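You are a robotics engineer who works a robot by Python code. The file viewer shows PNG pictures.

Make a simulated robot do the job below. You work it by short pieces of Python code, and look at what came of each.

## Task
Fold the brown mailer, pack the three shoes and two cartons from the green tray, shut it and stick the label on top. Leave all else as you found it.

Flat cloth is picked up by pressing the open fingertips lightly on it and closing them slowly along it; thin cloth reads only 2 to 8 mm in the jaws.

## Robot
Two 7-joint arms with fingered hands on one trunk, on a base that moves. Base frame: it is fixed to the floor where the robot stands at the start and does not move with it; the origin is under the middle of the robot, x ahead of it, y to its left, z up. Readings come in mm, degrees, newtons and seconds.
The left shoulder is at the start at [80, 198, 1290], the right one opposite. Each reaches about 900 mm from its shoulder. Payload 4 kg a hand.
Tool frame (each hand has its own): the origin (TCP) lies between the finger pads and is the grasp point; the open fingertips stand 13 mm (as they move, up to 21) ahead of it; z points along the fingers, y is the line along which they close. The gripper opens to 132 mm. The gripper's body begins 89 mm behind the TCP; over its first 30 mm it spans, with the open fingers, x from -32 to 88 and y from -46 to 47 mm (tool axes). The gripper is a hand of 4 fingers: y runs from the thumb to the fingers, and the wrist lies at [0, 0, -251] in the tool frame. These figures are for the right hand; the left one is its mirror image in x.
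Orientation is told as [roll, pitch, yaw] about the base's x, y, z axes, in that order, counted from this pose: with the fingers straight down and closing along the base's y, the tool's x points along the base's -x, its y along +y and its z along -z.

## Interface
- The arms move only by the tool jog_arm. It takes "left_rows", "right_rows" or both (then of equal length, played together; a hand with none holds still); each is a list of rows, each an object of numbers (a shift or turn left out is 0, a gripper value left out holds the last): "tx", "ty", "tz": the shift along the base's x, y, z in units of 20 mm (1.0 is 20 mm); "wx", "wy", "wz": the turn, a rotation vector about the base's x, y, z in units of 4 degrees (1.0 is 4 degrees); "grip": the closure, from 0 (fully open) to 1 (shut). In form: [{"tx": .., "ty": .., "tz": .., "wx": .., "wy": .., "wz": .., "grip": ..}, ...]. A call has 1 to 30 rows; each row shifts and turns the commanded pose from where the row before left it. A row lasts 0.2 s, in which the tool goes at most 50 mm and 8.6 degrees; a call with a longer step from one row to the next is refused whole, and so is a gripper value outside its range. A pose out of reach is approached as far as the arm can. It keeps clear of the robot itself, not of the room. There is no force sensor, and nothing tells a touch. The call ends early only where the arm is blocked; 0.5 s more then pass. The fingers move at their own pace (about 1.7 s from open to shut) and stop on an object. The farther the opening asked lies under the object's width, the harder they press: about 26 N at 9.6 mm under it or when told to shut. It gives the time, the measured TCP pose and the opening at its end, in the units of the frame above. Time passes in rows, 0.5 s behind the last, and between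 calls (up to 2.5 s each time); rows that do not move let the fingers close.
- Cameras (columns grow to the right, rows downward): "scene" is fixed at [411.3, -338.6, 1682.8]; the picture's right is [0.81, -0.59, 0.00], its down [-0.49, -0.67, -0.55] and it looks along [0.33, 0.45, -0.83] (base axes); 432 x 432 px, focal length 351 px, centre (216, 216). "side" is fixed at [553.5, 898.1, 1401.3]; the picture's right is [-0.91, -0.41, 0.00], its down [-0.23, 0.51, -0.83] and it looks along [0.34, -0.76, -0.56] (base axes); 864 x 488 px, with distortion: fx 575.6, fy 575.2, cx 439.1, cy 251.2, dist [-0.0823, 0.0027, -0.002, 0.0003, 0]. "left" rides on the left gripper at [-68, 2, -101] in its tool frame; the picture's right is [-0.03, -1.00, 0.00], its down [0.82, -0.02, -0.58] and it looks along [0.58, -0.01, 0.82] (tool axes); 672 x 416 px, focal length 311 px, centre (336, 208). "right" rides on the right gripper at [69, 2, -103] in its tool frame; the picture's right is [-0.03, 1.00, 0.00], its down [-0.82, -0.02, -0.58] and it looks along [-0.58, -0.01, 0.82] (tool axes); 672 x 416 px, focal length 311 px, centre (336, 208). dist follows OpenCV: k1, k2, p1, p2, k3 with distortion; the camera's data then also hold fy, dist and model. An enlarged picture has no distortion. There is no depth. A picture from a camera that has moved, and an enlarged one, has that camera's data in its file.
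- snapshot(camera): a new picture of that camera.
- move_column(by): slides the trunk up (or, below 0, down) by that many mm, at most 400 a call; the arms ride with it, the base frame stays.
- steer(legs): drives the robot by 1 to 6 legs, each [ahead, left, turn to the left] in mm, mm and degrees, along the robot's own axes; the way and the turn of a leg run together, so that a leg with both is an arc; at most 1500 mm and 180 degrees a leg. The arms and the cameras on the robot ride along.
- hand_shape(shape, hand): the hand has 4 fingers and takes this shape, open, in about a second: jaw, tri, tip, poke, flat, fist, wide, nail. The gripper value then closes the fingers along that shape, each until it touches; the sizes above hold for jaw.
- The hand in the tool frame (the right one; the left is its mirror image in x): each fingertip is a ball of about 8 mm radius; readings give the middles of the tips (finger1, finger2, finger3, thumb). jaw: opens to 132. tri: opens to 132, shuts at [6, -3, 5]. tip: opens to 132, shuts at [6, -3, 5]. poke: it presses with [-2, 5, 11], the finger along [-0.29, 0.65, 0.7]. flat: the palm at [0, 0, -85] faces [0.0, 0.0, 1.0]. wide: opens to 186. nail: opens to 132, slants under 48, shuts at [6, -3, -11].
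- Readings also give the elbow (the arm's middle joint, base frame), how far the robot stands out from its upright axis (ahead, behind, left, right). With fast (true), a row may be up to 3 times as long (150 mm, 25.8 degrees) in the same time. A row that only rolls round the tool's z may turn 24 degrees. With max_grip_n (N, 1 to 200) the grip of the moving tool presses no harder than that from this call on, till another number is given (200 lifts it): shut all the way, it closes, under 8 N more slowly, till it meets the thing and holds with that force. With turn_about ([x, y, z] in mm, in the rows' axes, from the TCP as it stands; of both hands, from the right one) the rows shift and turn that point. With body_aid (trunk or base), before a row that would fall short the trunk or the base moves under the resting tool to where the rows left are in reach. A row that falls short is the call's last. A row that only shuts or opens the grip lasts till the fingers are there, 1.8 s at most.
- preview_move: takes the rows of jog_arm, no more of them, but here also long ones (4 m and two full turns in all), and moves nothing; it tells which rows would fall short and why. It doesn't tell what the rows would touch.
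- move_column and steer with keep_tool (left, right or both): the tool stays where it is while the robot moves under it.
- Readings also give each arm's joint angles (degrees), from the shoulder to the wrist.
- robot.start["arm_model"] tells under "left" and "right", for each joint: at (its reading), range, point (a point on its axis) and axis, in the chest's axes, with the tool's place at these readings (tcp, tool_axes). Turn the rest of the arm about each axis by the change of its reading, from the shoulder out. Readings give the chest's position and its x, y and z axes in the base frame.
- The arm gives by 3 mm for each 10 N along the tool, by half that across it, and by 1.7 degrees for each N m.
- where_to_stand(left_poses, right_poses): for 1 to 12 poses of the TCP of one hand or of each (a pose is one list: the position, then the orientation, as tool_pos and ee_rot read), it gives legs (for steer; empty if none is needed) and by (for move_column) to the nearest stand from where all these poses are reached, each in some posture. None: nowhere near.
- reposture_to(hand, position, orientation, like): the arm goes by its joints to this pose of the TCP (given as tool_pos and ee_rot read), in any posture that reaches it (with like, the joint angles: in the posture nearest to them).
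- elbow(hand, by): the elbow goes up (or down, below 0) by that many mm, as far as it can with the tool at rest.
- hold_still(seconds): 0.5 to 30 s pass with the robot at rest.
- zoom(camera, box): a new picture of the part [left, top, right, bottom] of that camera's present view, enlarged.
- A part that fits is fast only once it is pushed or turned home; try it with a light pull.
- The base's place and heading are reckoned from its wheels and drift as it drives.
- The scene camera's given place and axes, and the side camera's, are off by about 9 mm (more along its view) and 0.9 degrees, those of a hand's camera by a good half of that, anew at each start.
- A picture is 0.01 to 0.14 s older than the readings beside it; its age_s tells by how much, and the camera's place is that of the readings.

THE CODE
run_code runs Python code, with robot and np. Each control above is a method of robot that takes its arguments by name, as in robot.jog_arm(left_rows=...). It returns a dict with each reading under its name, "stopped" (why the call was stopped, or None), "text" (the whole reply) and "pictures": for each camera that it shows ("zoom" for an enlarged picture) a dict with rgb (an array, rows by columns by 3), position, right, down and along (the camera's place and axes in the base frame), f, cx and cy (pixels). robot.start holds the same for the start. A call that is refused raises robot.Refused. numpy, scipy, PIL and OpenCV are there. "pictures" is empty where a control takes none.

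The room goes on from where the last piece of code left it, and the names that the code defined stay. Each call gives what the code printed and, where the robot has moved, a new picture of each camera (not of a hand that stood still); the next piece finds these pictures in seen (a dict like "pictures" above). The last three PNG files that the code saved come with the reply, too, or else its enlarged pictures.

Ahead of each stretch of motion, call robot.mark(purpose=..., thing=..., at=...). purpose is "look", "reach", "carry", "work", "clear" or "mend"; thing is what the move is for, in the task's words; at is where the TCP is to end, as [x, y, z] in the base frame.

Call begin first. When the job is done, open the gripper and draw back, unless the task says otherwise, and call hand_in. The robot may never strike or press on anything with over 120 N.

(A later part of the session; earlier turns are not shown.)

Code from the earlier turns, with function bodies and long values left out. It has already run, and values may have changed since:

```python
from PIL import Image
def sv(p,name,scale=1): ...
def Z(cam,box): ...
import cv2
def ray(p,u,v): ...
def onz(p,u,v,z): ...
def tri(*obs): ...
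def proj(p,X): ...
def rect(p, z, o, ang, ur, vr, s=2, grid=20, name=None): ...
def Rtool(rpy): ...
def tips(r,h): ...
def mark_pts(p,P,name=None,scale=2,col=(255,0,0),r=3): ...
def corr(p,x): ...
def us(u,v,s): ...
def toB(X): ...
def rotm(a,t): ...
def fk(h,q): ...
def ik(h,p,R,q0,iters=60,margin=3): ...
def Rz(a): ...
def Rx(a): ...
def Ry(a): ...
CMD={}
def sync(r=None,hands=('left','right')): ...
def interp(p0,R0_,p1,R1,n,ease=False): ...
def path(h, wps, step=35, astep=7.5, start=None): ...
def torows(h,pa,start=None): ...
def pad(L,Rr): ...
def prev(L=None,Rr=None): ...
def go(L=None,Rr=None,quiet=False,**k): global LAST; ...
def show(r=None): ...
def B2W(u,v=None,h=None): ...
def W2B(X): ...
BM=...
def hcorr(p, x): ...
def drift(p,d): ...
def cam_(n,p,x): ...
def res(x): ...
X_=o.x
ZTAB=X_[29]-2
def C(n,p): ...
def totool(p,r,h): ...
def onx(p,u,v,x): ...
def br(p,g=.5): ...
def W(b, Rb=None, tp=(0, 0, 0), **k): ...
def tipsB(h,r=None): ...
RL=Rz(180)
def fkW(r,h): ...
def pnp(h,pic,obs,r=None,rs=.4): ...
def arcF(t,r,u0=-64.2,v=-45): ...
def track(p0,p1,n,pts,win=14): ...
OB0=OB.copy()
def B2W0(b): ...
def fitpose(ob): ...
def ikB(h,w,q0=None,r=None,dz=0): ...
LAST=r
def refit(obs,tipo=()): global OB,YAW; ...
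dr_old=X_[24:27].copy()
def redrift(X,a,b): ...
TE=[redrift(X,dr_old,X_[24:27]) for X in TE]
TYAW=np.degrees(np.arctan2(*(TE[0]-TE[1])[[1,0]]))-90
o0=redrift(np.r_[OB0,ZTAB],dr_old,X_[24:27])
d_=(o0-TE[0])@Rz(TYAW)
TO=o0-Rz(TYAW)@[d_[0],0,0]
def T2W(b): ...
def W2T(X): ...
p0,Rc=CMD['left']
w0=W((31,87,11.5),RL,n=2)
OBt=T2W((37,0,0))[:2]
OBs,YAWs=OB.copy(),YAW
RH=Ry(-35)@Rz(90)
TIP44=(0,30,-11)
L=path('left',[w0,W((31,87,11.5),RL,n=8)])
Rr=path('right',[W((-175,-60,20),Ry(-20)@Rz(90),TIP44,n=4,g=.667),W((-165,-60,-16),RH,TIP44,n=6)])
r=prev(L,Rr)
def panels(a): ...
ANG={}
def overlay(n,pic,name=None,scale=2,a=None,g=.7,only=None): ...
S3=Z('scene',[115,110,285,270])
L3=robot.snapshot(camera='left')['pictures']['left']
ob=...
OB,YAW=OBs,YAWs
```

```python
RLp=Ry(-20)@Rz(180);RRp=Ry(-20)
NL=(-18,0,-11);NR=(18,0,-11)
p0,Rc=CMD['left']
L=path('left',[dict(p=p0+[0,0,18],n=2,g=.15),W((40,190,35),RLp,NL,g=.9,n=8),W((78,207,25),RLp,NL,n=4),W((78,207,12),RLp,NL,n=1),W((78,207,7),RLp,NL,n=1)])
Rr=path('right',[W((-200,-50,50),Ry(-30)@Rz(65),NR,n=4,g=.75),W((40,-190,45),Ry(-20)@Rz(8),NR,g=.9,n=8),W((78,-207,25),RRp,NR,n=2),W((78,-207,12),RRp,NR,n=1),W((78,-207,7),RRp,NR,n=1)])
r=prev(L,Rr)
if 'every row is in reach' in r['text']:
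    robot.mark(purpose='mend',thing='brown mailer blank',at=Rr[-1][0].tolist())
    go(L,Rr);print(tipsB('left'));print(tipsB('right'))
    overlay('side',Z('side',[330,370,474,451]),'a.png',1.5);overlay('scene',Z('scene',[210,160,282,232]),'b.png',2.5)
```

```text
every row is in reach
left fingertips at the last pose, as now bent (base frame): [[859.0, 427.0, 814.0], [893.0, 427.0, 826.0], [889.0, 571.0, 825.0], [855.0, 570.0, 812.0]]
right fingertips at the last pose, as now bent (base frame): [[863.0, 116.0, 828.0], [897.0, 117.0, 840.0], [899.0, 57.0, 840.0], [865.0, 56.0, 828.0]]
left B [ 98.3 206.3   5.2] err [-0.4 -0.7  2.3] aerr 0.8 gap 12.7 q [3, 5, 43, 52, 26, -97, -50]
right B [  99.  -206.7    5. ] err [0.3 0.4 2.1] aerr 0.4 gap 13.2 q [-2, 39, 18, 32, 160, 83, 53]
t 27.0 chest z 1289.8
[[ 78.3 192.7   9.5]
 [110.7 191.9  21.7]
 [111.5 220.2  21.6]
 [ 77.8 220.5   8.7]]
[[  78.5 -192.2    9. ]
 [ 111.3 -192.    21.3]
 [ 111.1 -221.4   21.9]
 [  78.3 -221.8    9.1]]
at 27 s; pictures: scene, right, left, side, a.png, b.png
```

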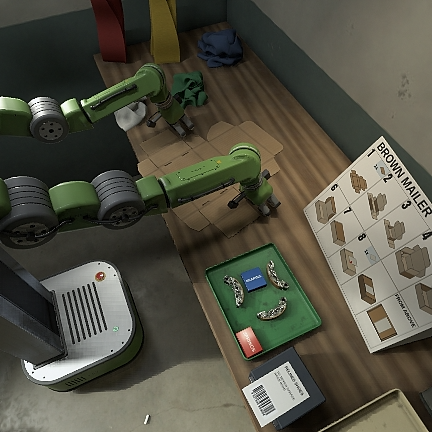

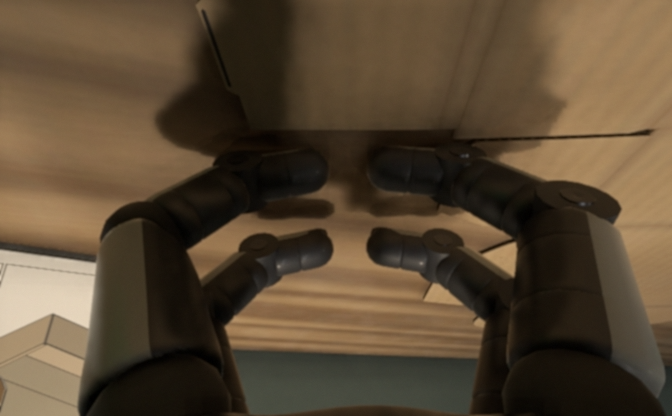

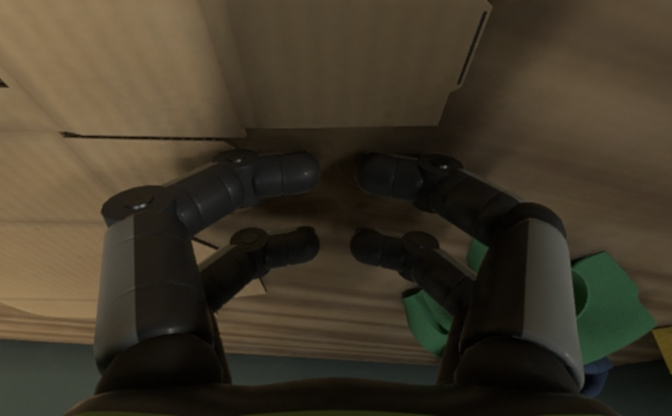

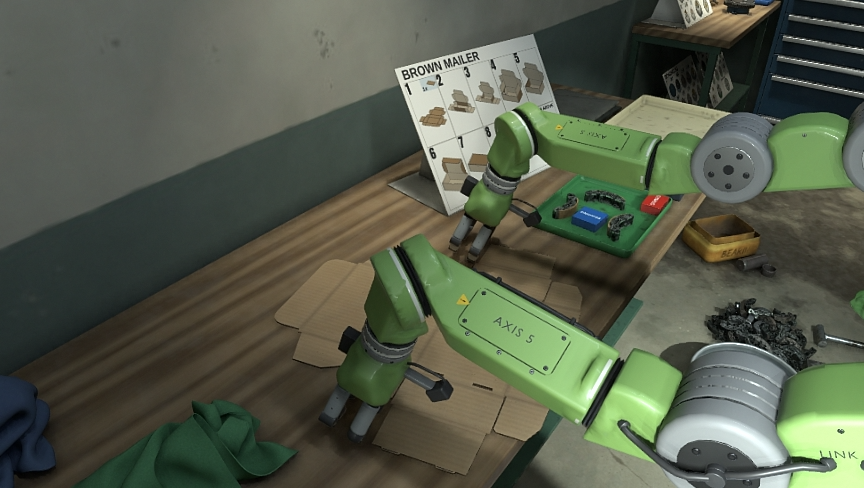

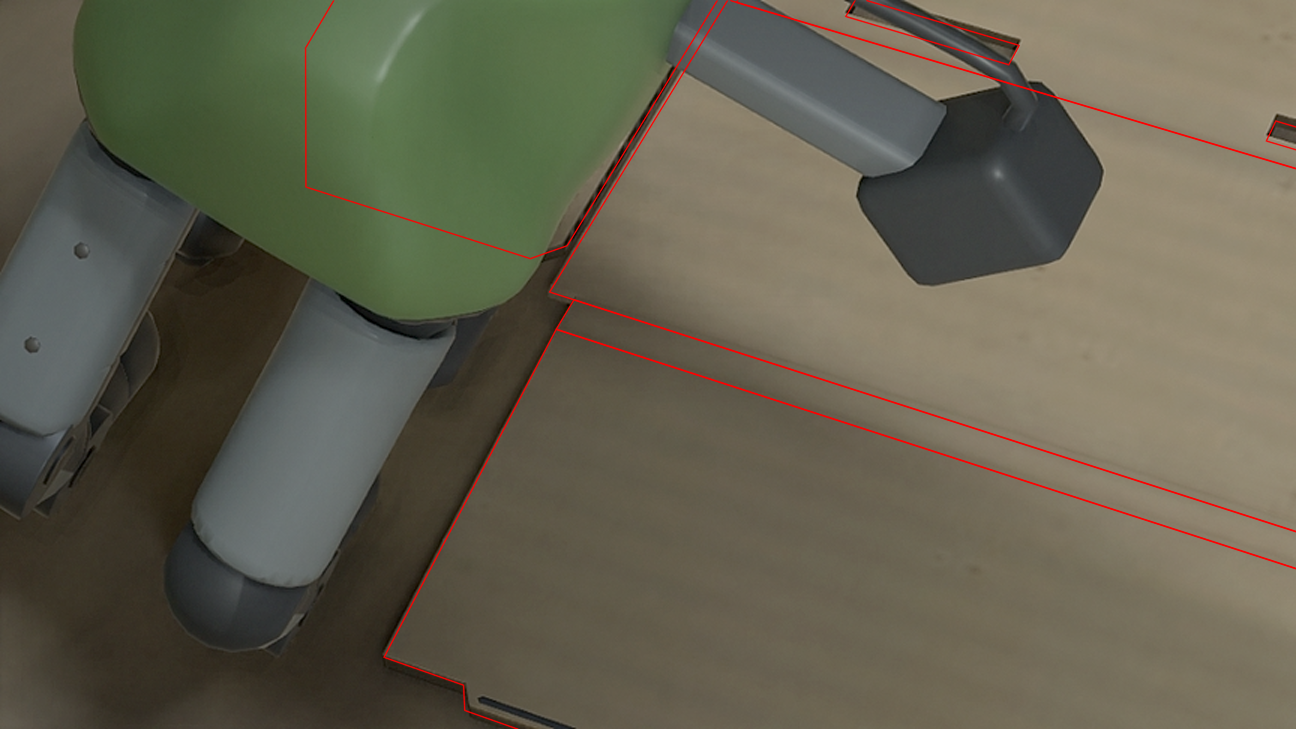

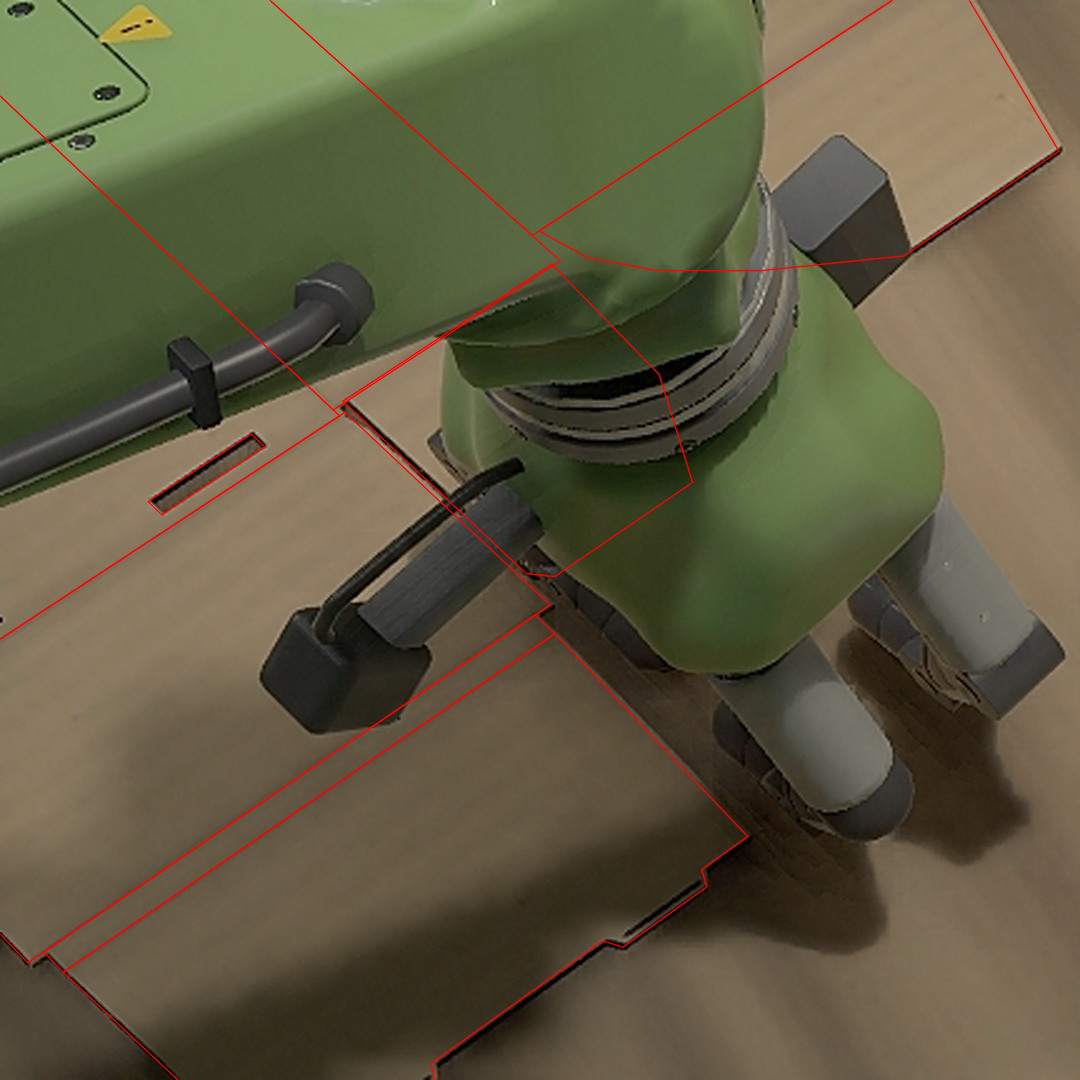

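```python
OBs,YAWs=OB.copy(),YAW
wl=[W((66.5,207,6.7),RLp,NL,n=1)];wr=[W((66.5,-207,6.7),RRp,NR,n=1)]
for s in np.linspace(0,1,9)[1:]:
    OB=OBs+(OBt-OBs)*s;YAW=YAWs+(TYAW-YAWs)*s
    wl.append(W((66.5,207,6.7),RLp,NL,n=1));wr.append(W((66.5,-207,6.7),RRp,NR,n=1))
L=path('left',wl);Rr=path('right',wr)
r=prev(L,Rr)
if 'every row is in reach' in r['text']:
    robot.mark(purpose='carry',thing='brown mailer blank to the edge of the bench',at=Rr[-1][0].tolist())
    go(L,Rr);print(tipsB('left'));print(tipsB('right'))
    S4=Z('scene',[115,110,285,280]);overlay('scene',S4,'a.png',3)
    R4=robot.snapshot(camera='right')['pictures']['right'];L4=robot.snapshot(camera='left')['pictures']['left'];overlay('right',R4,'b.png');overlay('left',L4,'c.png');
```

```text
every row is in reach
left fingertips at the last pose, as now bent (base frame): [[785.0, 486.0, 828.0], [818.0, 479.0, 841.0], [824.0, 506.0, 840.0], [791.0, 514.0, 828.0]]
right fingertips at the last pose, as now bent (base frame): [[699.0, 111.0, 827.0], [732.0, 105.0, 840.0], [726.0, 76.0, 840.0], [693.0, 83.0, 827.0]]
left B [ 88.5 207.2   5.9] err [ 1.3 -0.   3.3] aerr 0.7 gap 13.8 q [4, -10, 50, 65, 34, -102, -63]
right B [  85.8 -207.2    5.1] err [-1.4  0.1  2.5] aerr 0.4 gap 13.6 q [-1, -9, 44, 72, 147, 104, 59]
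t 29.3 chest z 1288.9
[[ 68.6 193.5  10.2]
 [101.  193.   22.4]
 [101.7 221.3  22.4]
 [ 68.2 223.3   9.3]]
[[  65.  -192.8    9.6]
 [  98.  -192.6   21.6]
 [  97.9 -222.    21.9]
 [  65.3 -220.8    9.4]]
at 29 s; pictures: scene, right, left, side, a.png, b.png, c.png
```

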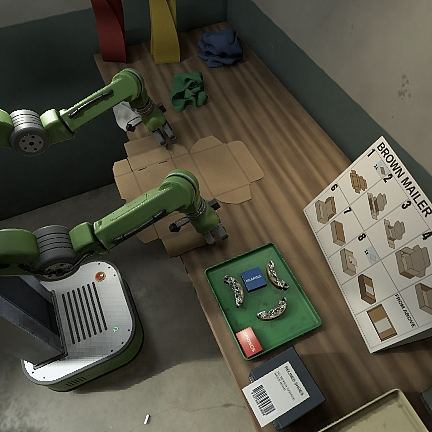

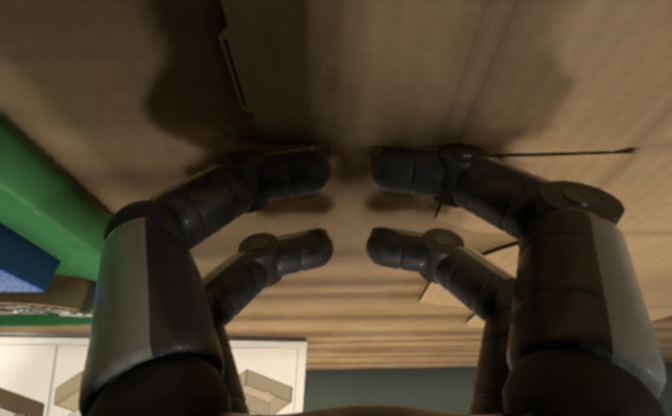

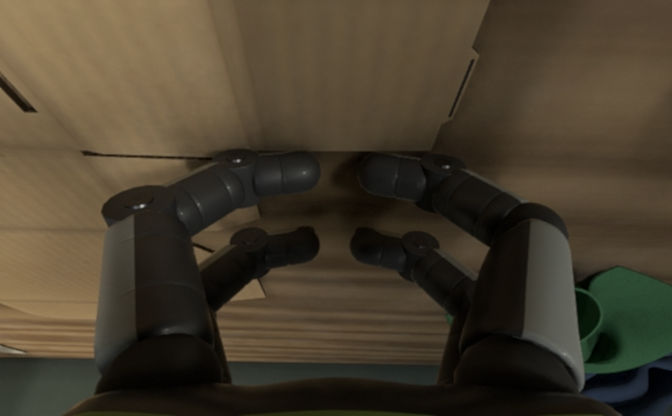

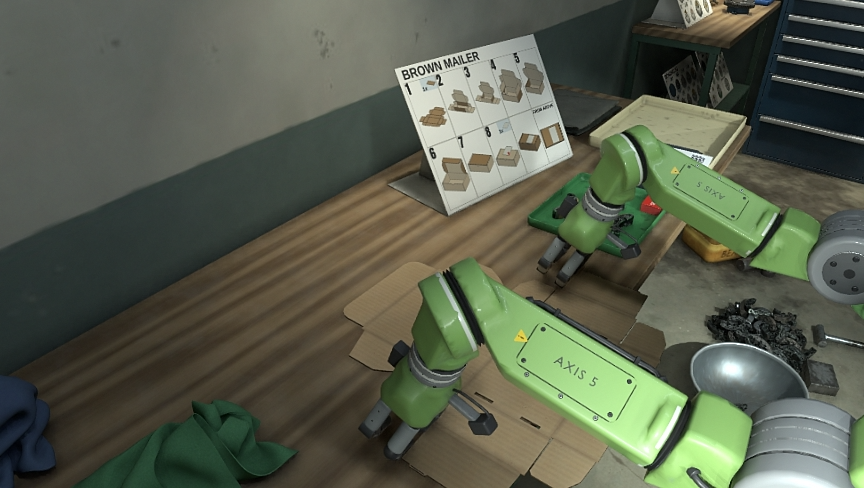

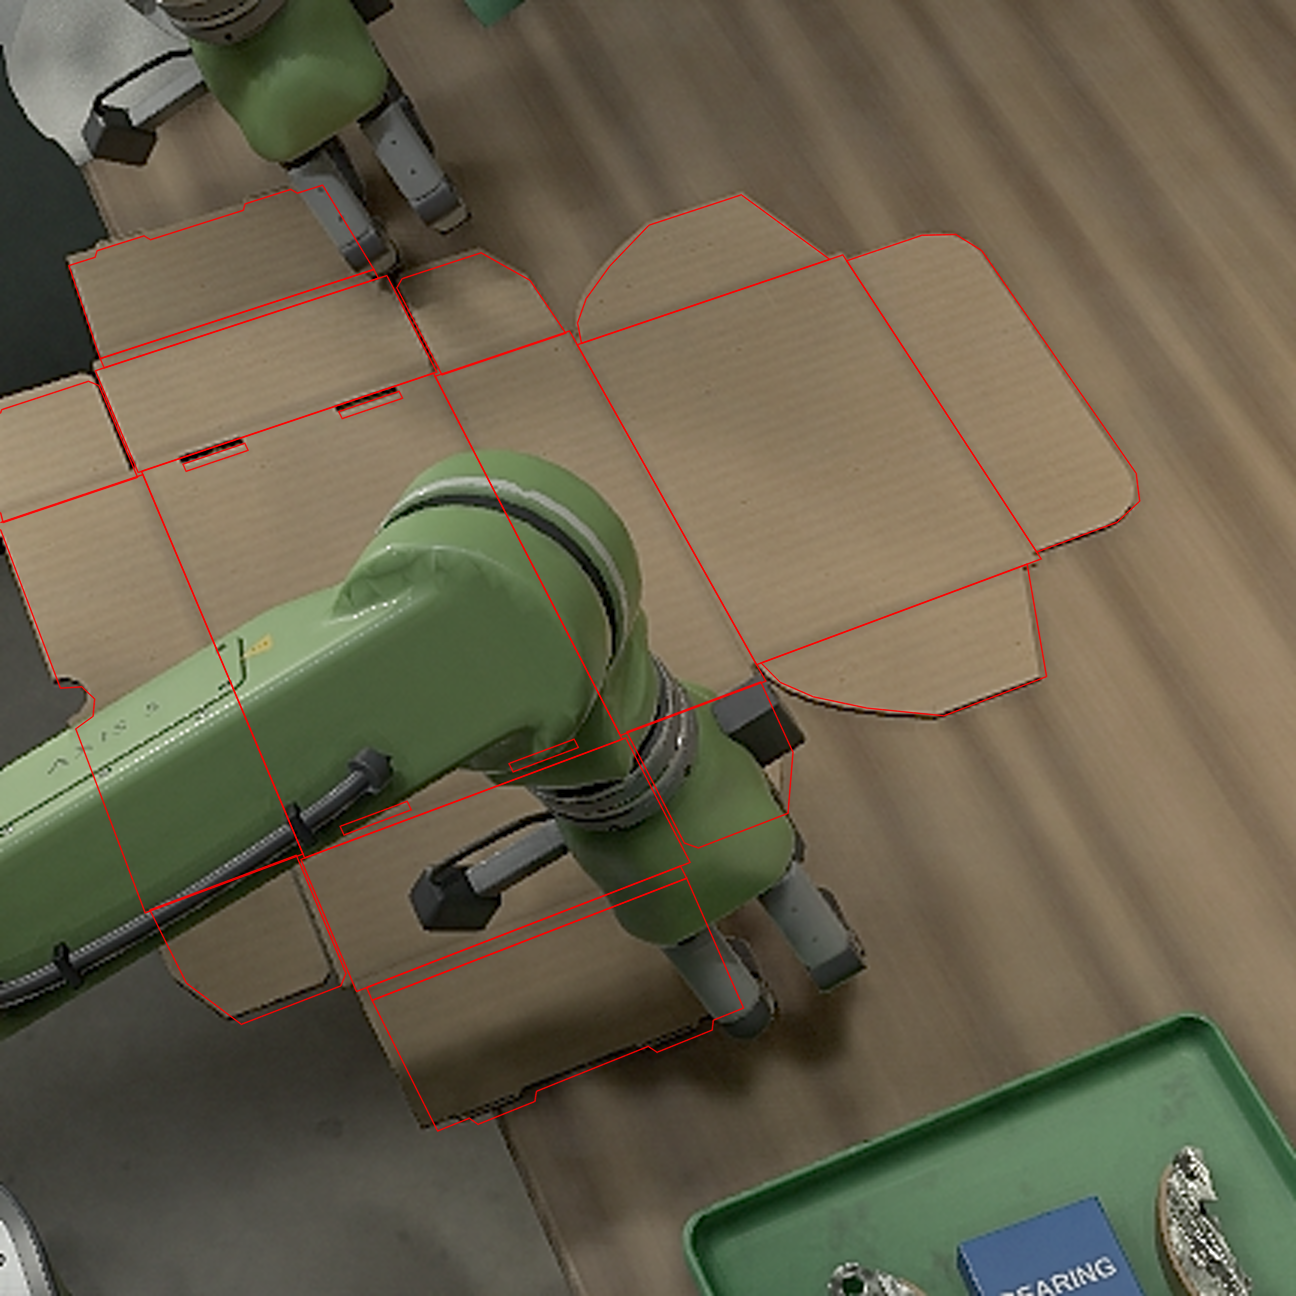

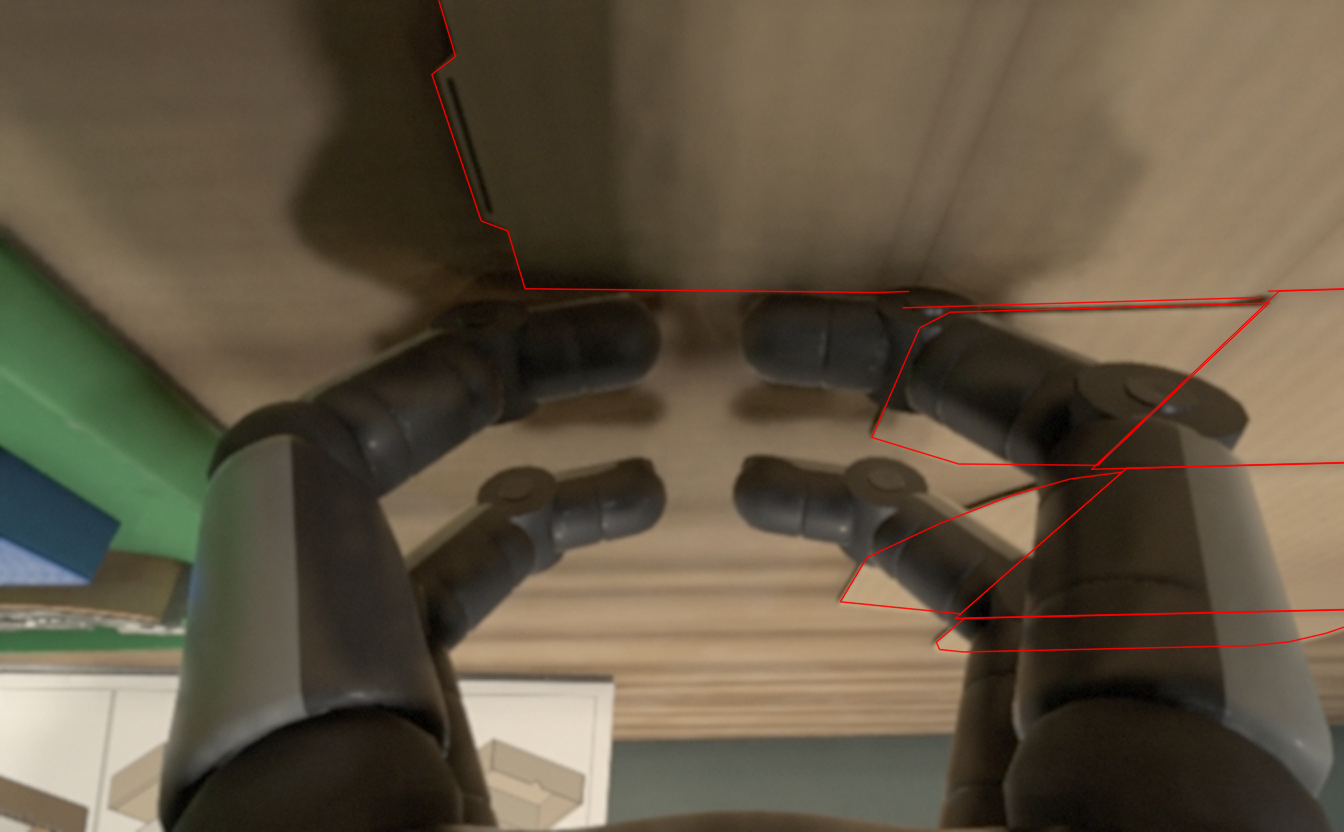

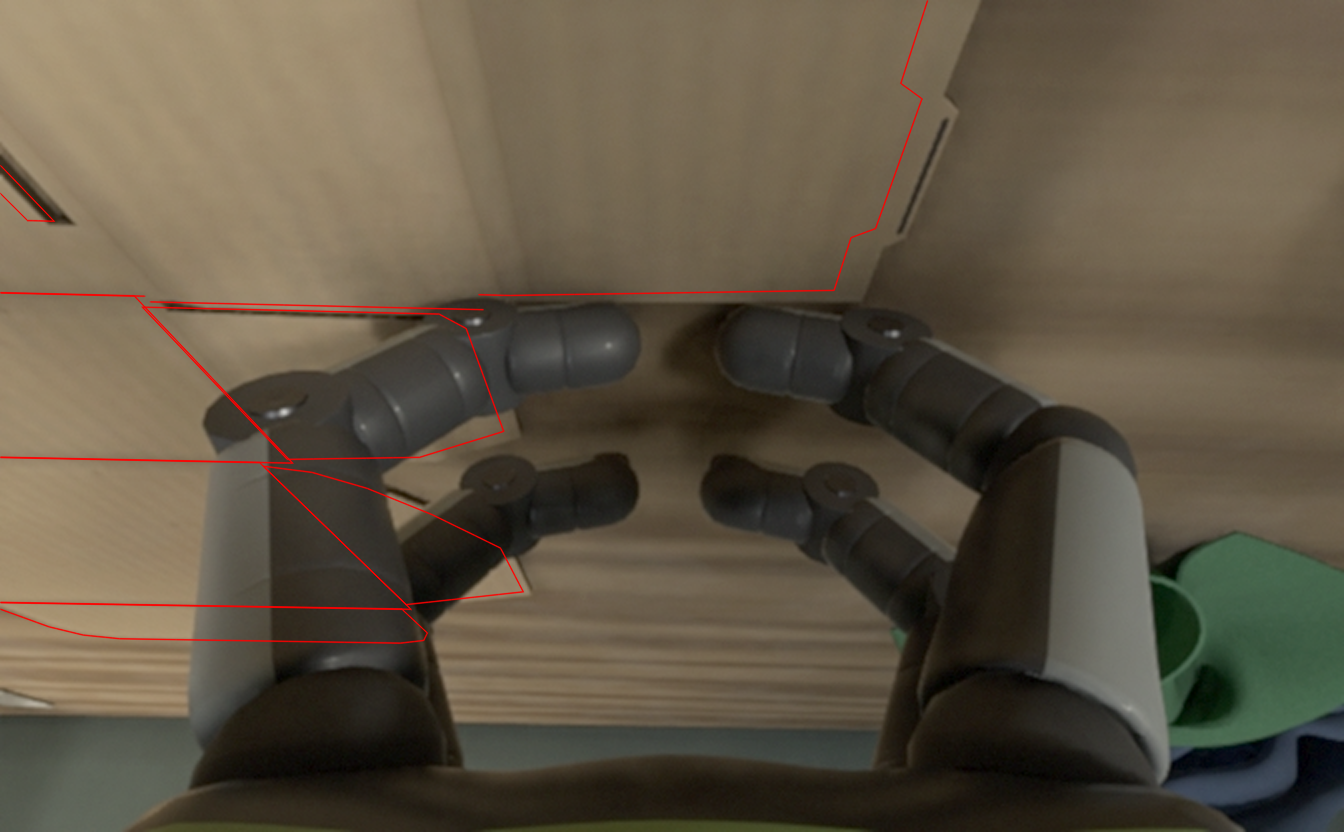

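```python
ob=[('scene',S4,BM[k],us(*uv,3)) for k,uv in dict(Lin_f=(66,261),Rin_f=(424,1125),slotLf=(211,452),slotLb=(367,400),cLb=(437,371),cLf=(133,470),lidL=(741,192),lidR=(1044,676),earRf=(231,1018),earLb=(480,248)).items()]
ob+=[('left',L4,BM['Lin_b'],us(861,302,2)),('left',L4,BM['earLb'],us(520,437,2)),('left',L4,BM['lidL'],us(532,594,2)),('left',L4,(48.8,101.2),us(60,223,2)),('right',R4,BM['Rin_b'],us(526,290,2)),('right',R4,BM['earRb'],us(872,437,2)),('right',R4,BM['lidR'],us(839,601,2))]
refit(ob);print(W2T(np.r_[OB,ZTAB]),YAW-TYAW)
def hookF(t,r=50,off=9.1,v=40):
    t=np.radians(t);return (-66-r*np.cos(t)-off*np.sin(t),v,1.1+r*np.sin(t)-off*np.cos(t))
def up(h,dz,n=1,**k): return dict(p=CMD[h][0]+[0,0,dz],n=n,**k)
Rr=path('right',[W((70,-205,22),RRp,NR,n=1),W((20,-112,22),np.eye(3),g=.8,n=4),W((20,-112,4),np.eye(3),n=2),W((20,-112,-2),np.eye(3),n=1)])
L=path('left',[W((70,205,25),RLp,NL,n=1),W((-20,130,55),Ry(-25)@Rz(135),TIP44,g=.75,n=6),W((-148,40,25),RH,TIP44,g=.667,n=7),W((-148,40,-15),RH,TIP44,n=3)])
L2_=path('left',[W(hookF(t),RH,TIP44,n=1) for t in(-8,10,30,50,70,90,110,125)],start=L[-1][:2])
r=prev(L+L2_,Rr)
if 'every row is in reach' in r['text']:
    robot.mark(purpose='reach',thing='front wall of the brown mailer',at=L[-1][0].tolist())
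    go(L,Rr);print(tipsB('left'));print(tipsB('right'))
    overlay('left',robot.snapshot(camera='left')['pictures']['left'],'c.png');
```

```text
[678.7 315.8 -13.    7.3   5.7  -0.6] [ 0.7 -0.6  0.9  0.7  0.4 -0.   0.2  0.3 -0.4 -0.8  0.2 -0.5 -0.4  0.2 -1.4  0.1  0.2  0.3 -0.3  0.5 -2.9 -0.5 -1.8 -0.1 -2.1  0.2 -0.6  1.3  2.2 -0.5  2.7
  0.4  2.6  0.9  0.1 -0.   0.3]
[37.3  3.  -0. ] -0.3001376219167984
every row is in reach
left fingertips at the last pose, as now bent (base frame): [[661.0, 379.0, 877.0], [653.0, 344.0, 878.0], [675.0, 339.0, 894.0], [685.0, 373.0, 895.0]]
right fingertips at the last pose, as now bent (base frame): [[658.0, 222.0, 829.0], [693.0, 214.0, 830.0], [686.0, 185.0, 830.0], [651.0, 194.0, 830.0]]
left B [-116.9   40.2   -6.1] err [0.3 0.2 0.7] aerr 0.5 gap 42.5 q [-41, -48, 40, 107, 3, -86, -113]
right B [  18.7 -109.7    0.9] err [-0.8  2.5  2.9] aerr 0.0 gap 27.1 q [-14, -4, 49, 59, 132, 132, 57]
t 33.3 chest z 1288.9
[[-147.7   58.3  -14.3]
 [-148.4   22.1  -13.6]
 [ -97.9   22.6   19.7]
 [ -98.7   58.7   19.3]]
[[  -0.3  -88.9   12.5]
 [  36.5  -88.3   12.3]
 [  36.4 -130.7   11.7]
 [   1.1 -130.6   11.7]]
at 33 s; pictures: scene, right, left, side, c.png
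```

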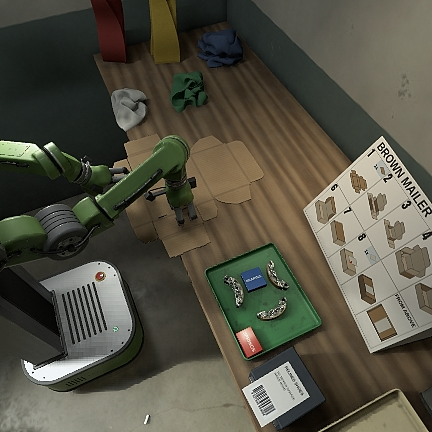

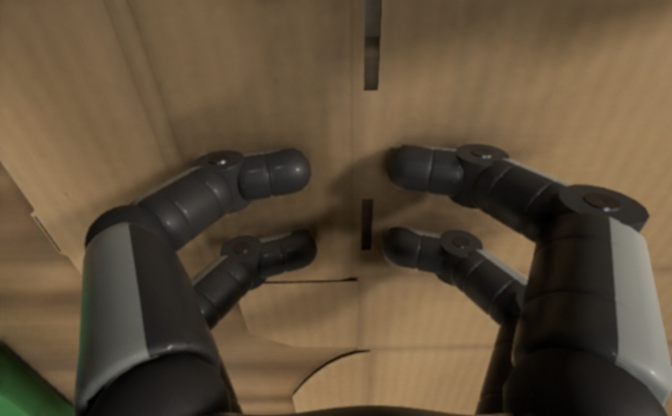

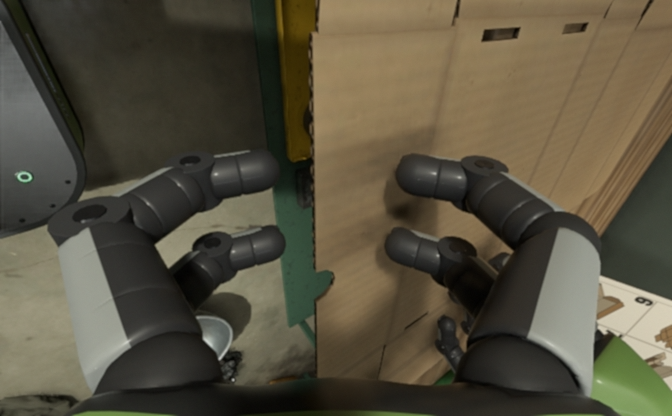

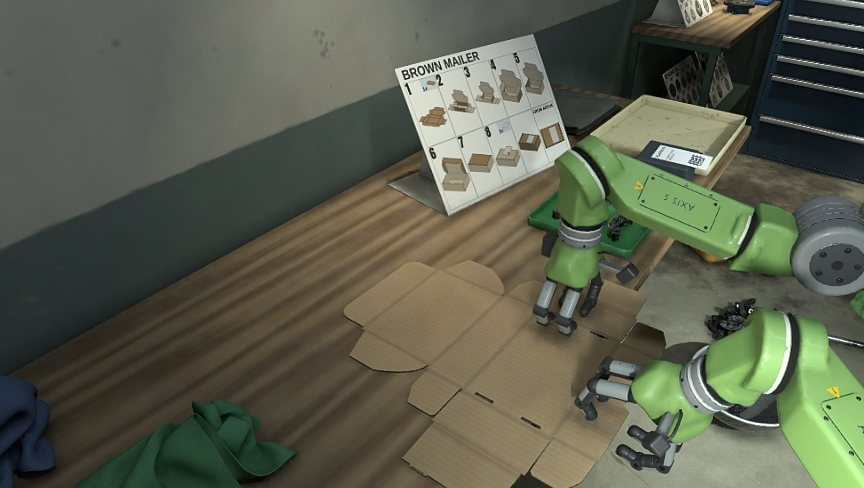

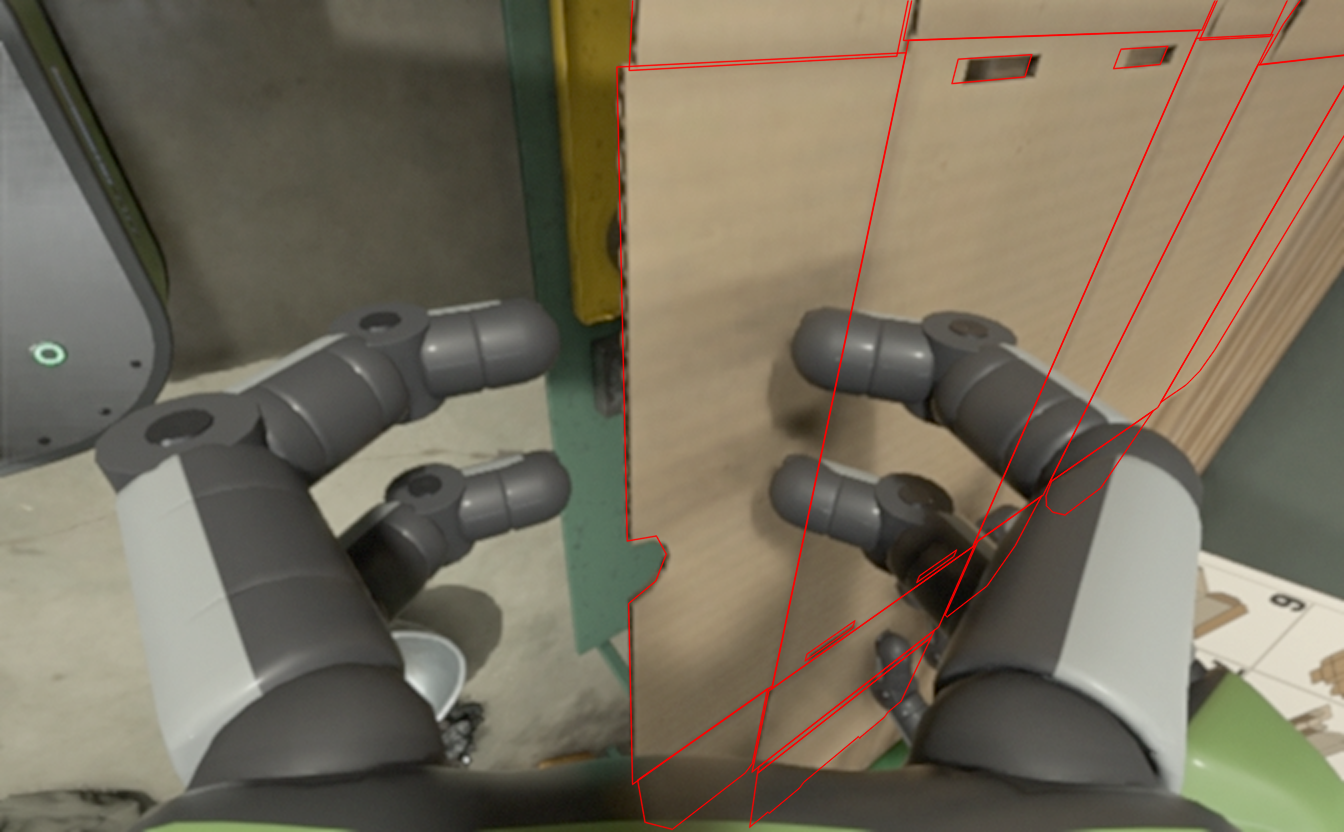

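```python
L=path('left',[W(hookF(t),RH,TIP44,n=1) for t in(-8,10,30,50,70,90,107,120)])
robot.mark(purpose='work',thing='front wall of the brown mailer',at=L[-1][0].tolist())
go(L);print(tipsB('left'))
ANG['F']=120
overlay('left',robot.snapshot(camera='left')['pictures']['left'],'a.png');overlay('side',Z('side',[400,270,700,488]),'b.png',1.5);
```

```text
left B [-19.6  43.7  54.3] err [-0.7  4.  -2.9] aerr 1.5 gap 43.8 q [-28, -34, 48, 99, 16, -98, -127]
right B [  23.3 -108.8    8.5] err [ 3.9  2.4 10.5] aerr 1.3 gap 26.0 q [-14, -4, 51, 59, 132, 132, 56]
t 35.4 chest z 1288.3
[[-50.   62.4  46.5]
 [-53.   26.4  44. ]
 [ -0.8  25.5  79.9]
 [ -0.9  61.6  79.8]]
at 36 s; pictures: scene, right, left, side, a.png, b.png
```

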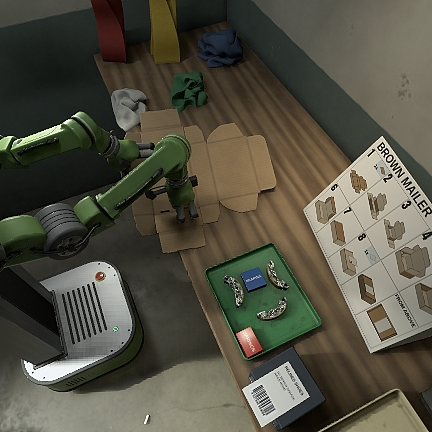

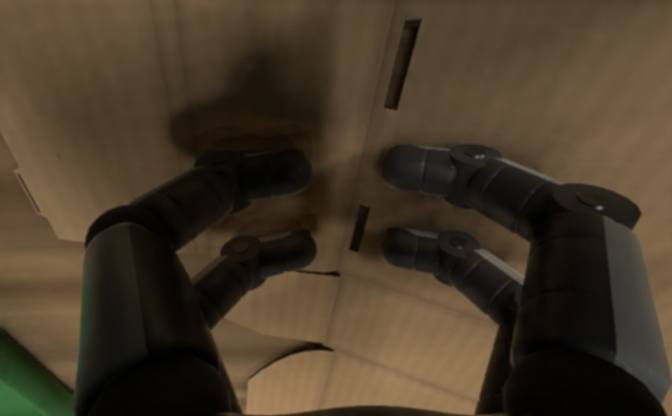

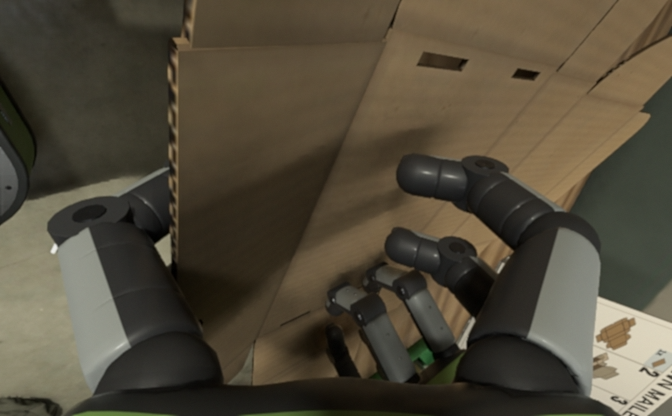

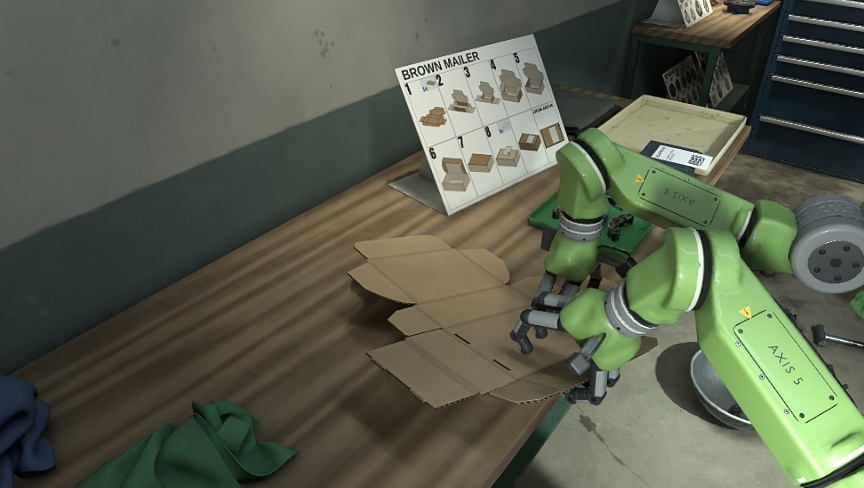

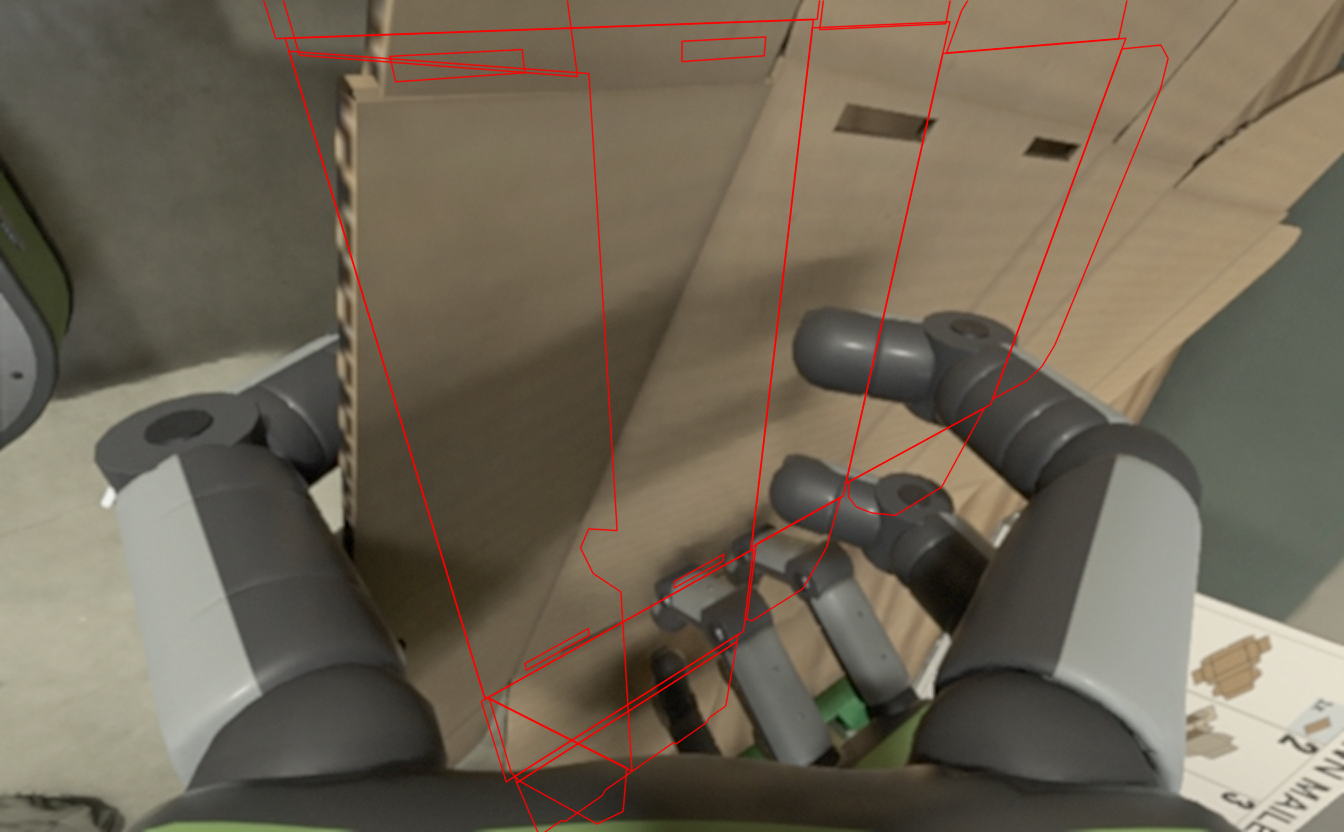

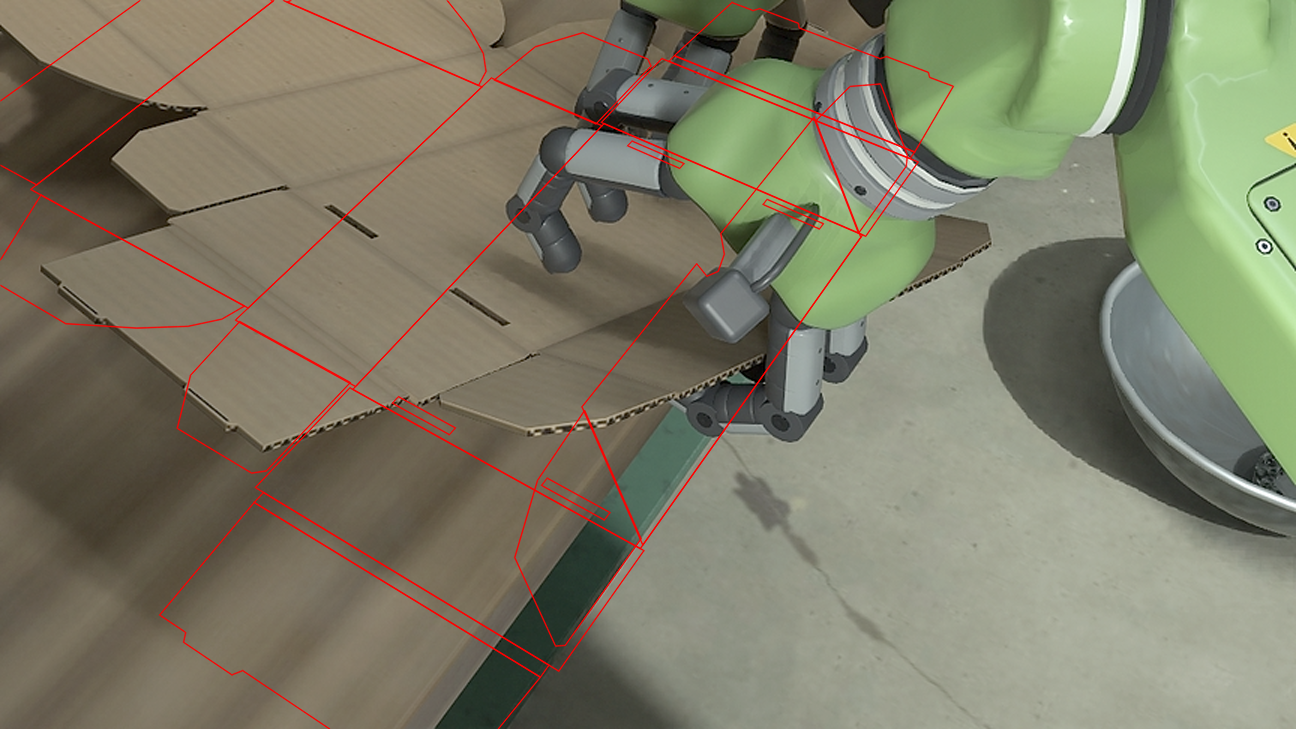

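```python
S5=Z('scene',[115,100,285,270]);D5=Z('side',[335,225,675,425]);L5=robot.snapshot(camera='left')['pictures']['left'];R5=robot.snapshot(camera='right')['pictures']['right']
sv(br(S5,.7),'a.png',3);sv(br(D5,.7),'b.png',1.5);sv(br(R5,.6),'c.png',2)
print(tipsB('right'),LAST['right_fingertips'],LAST['left_fingertips'])
```

```text
[[   4.6  -90.    20.1]
 [  40.8  -89.1   20. ]
 [  40.8 -131.9   18.8]
 [   5.5 -129.8   18.7]] [[18.7, 18.9, -11.4], [-17.4, 20.0, -11.0], [-17.7, -22.8, -10.7], [17.6, -20.9, -10.8]] [[-17.9, 29.9, -11.1], [18.1, 33.0, -10.3], [17.7, -30.4, -10.2], [-18.4, -29.5, -10.6]]
at 36 s; pictures: a.png, b.png, c.png
```

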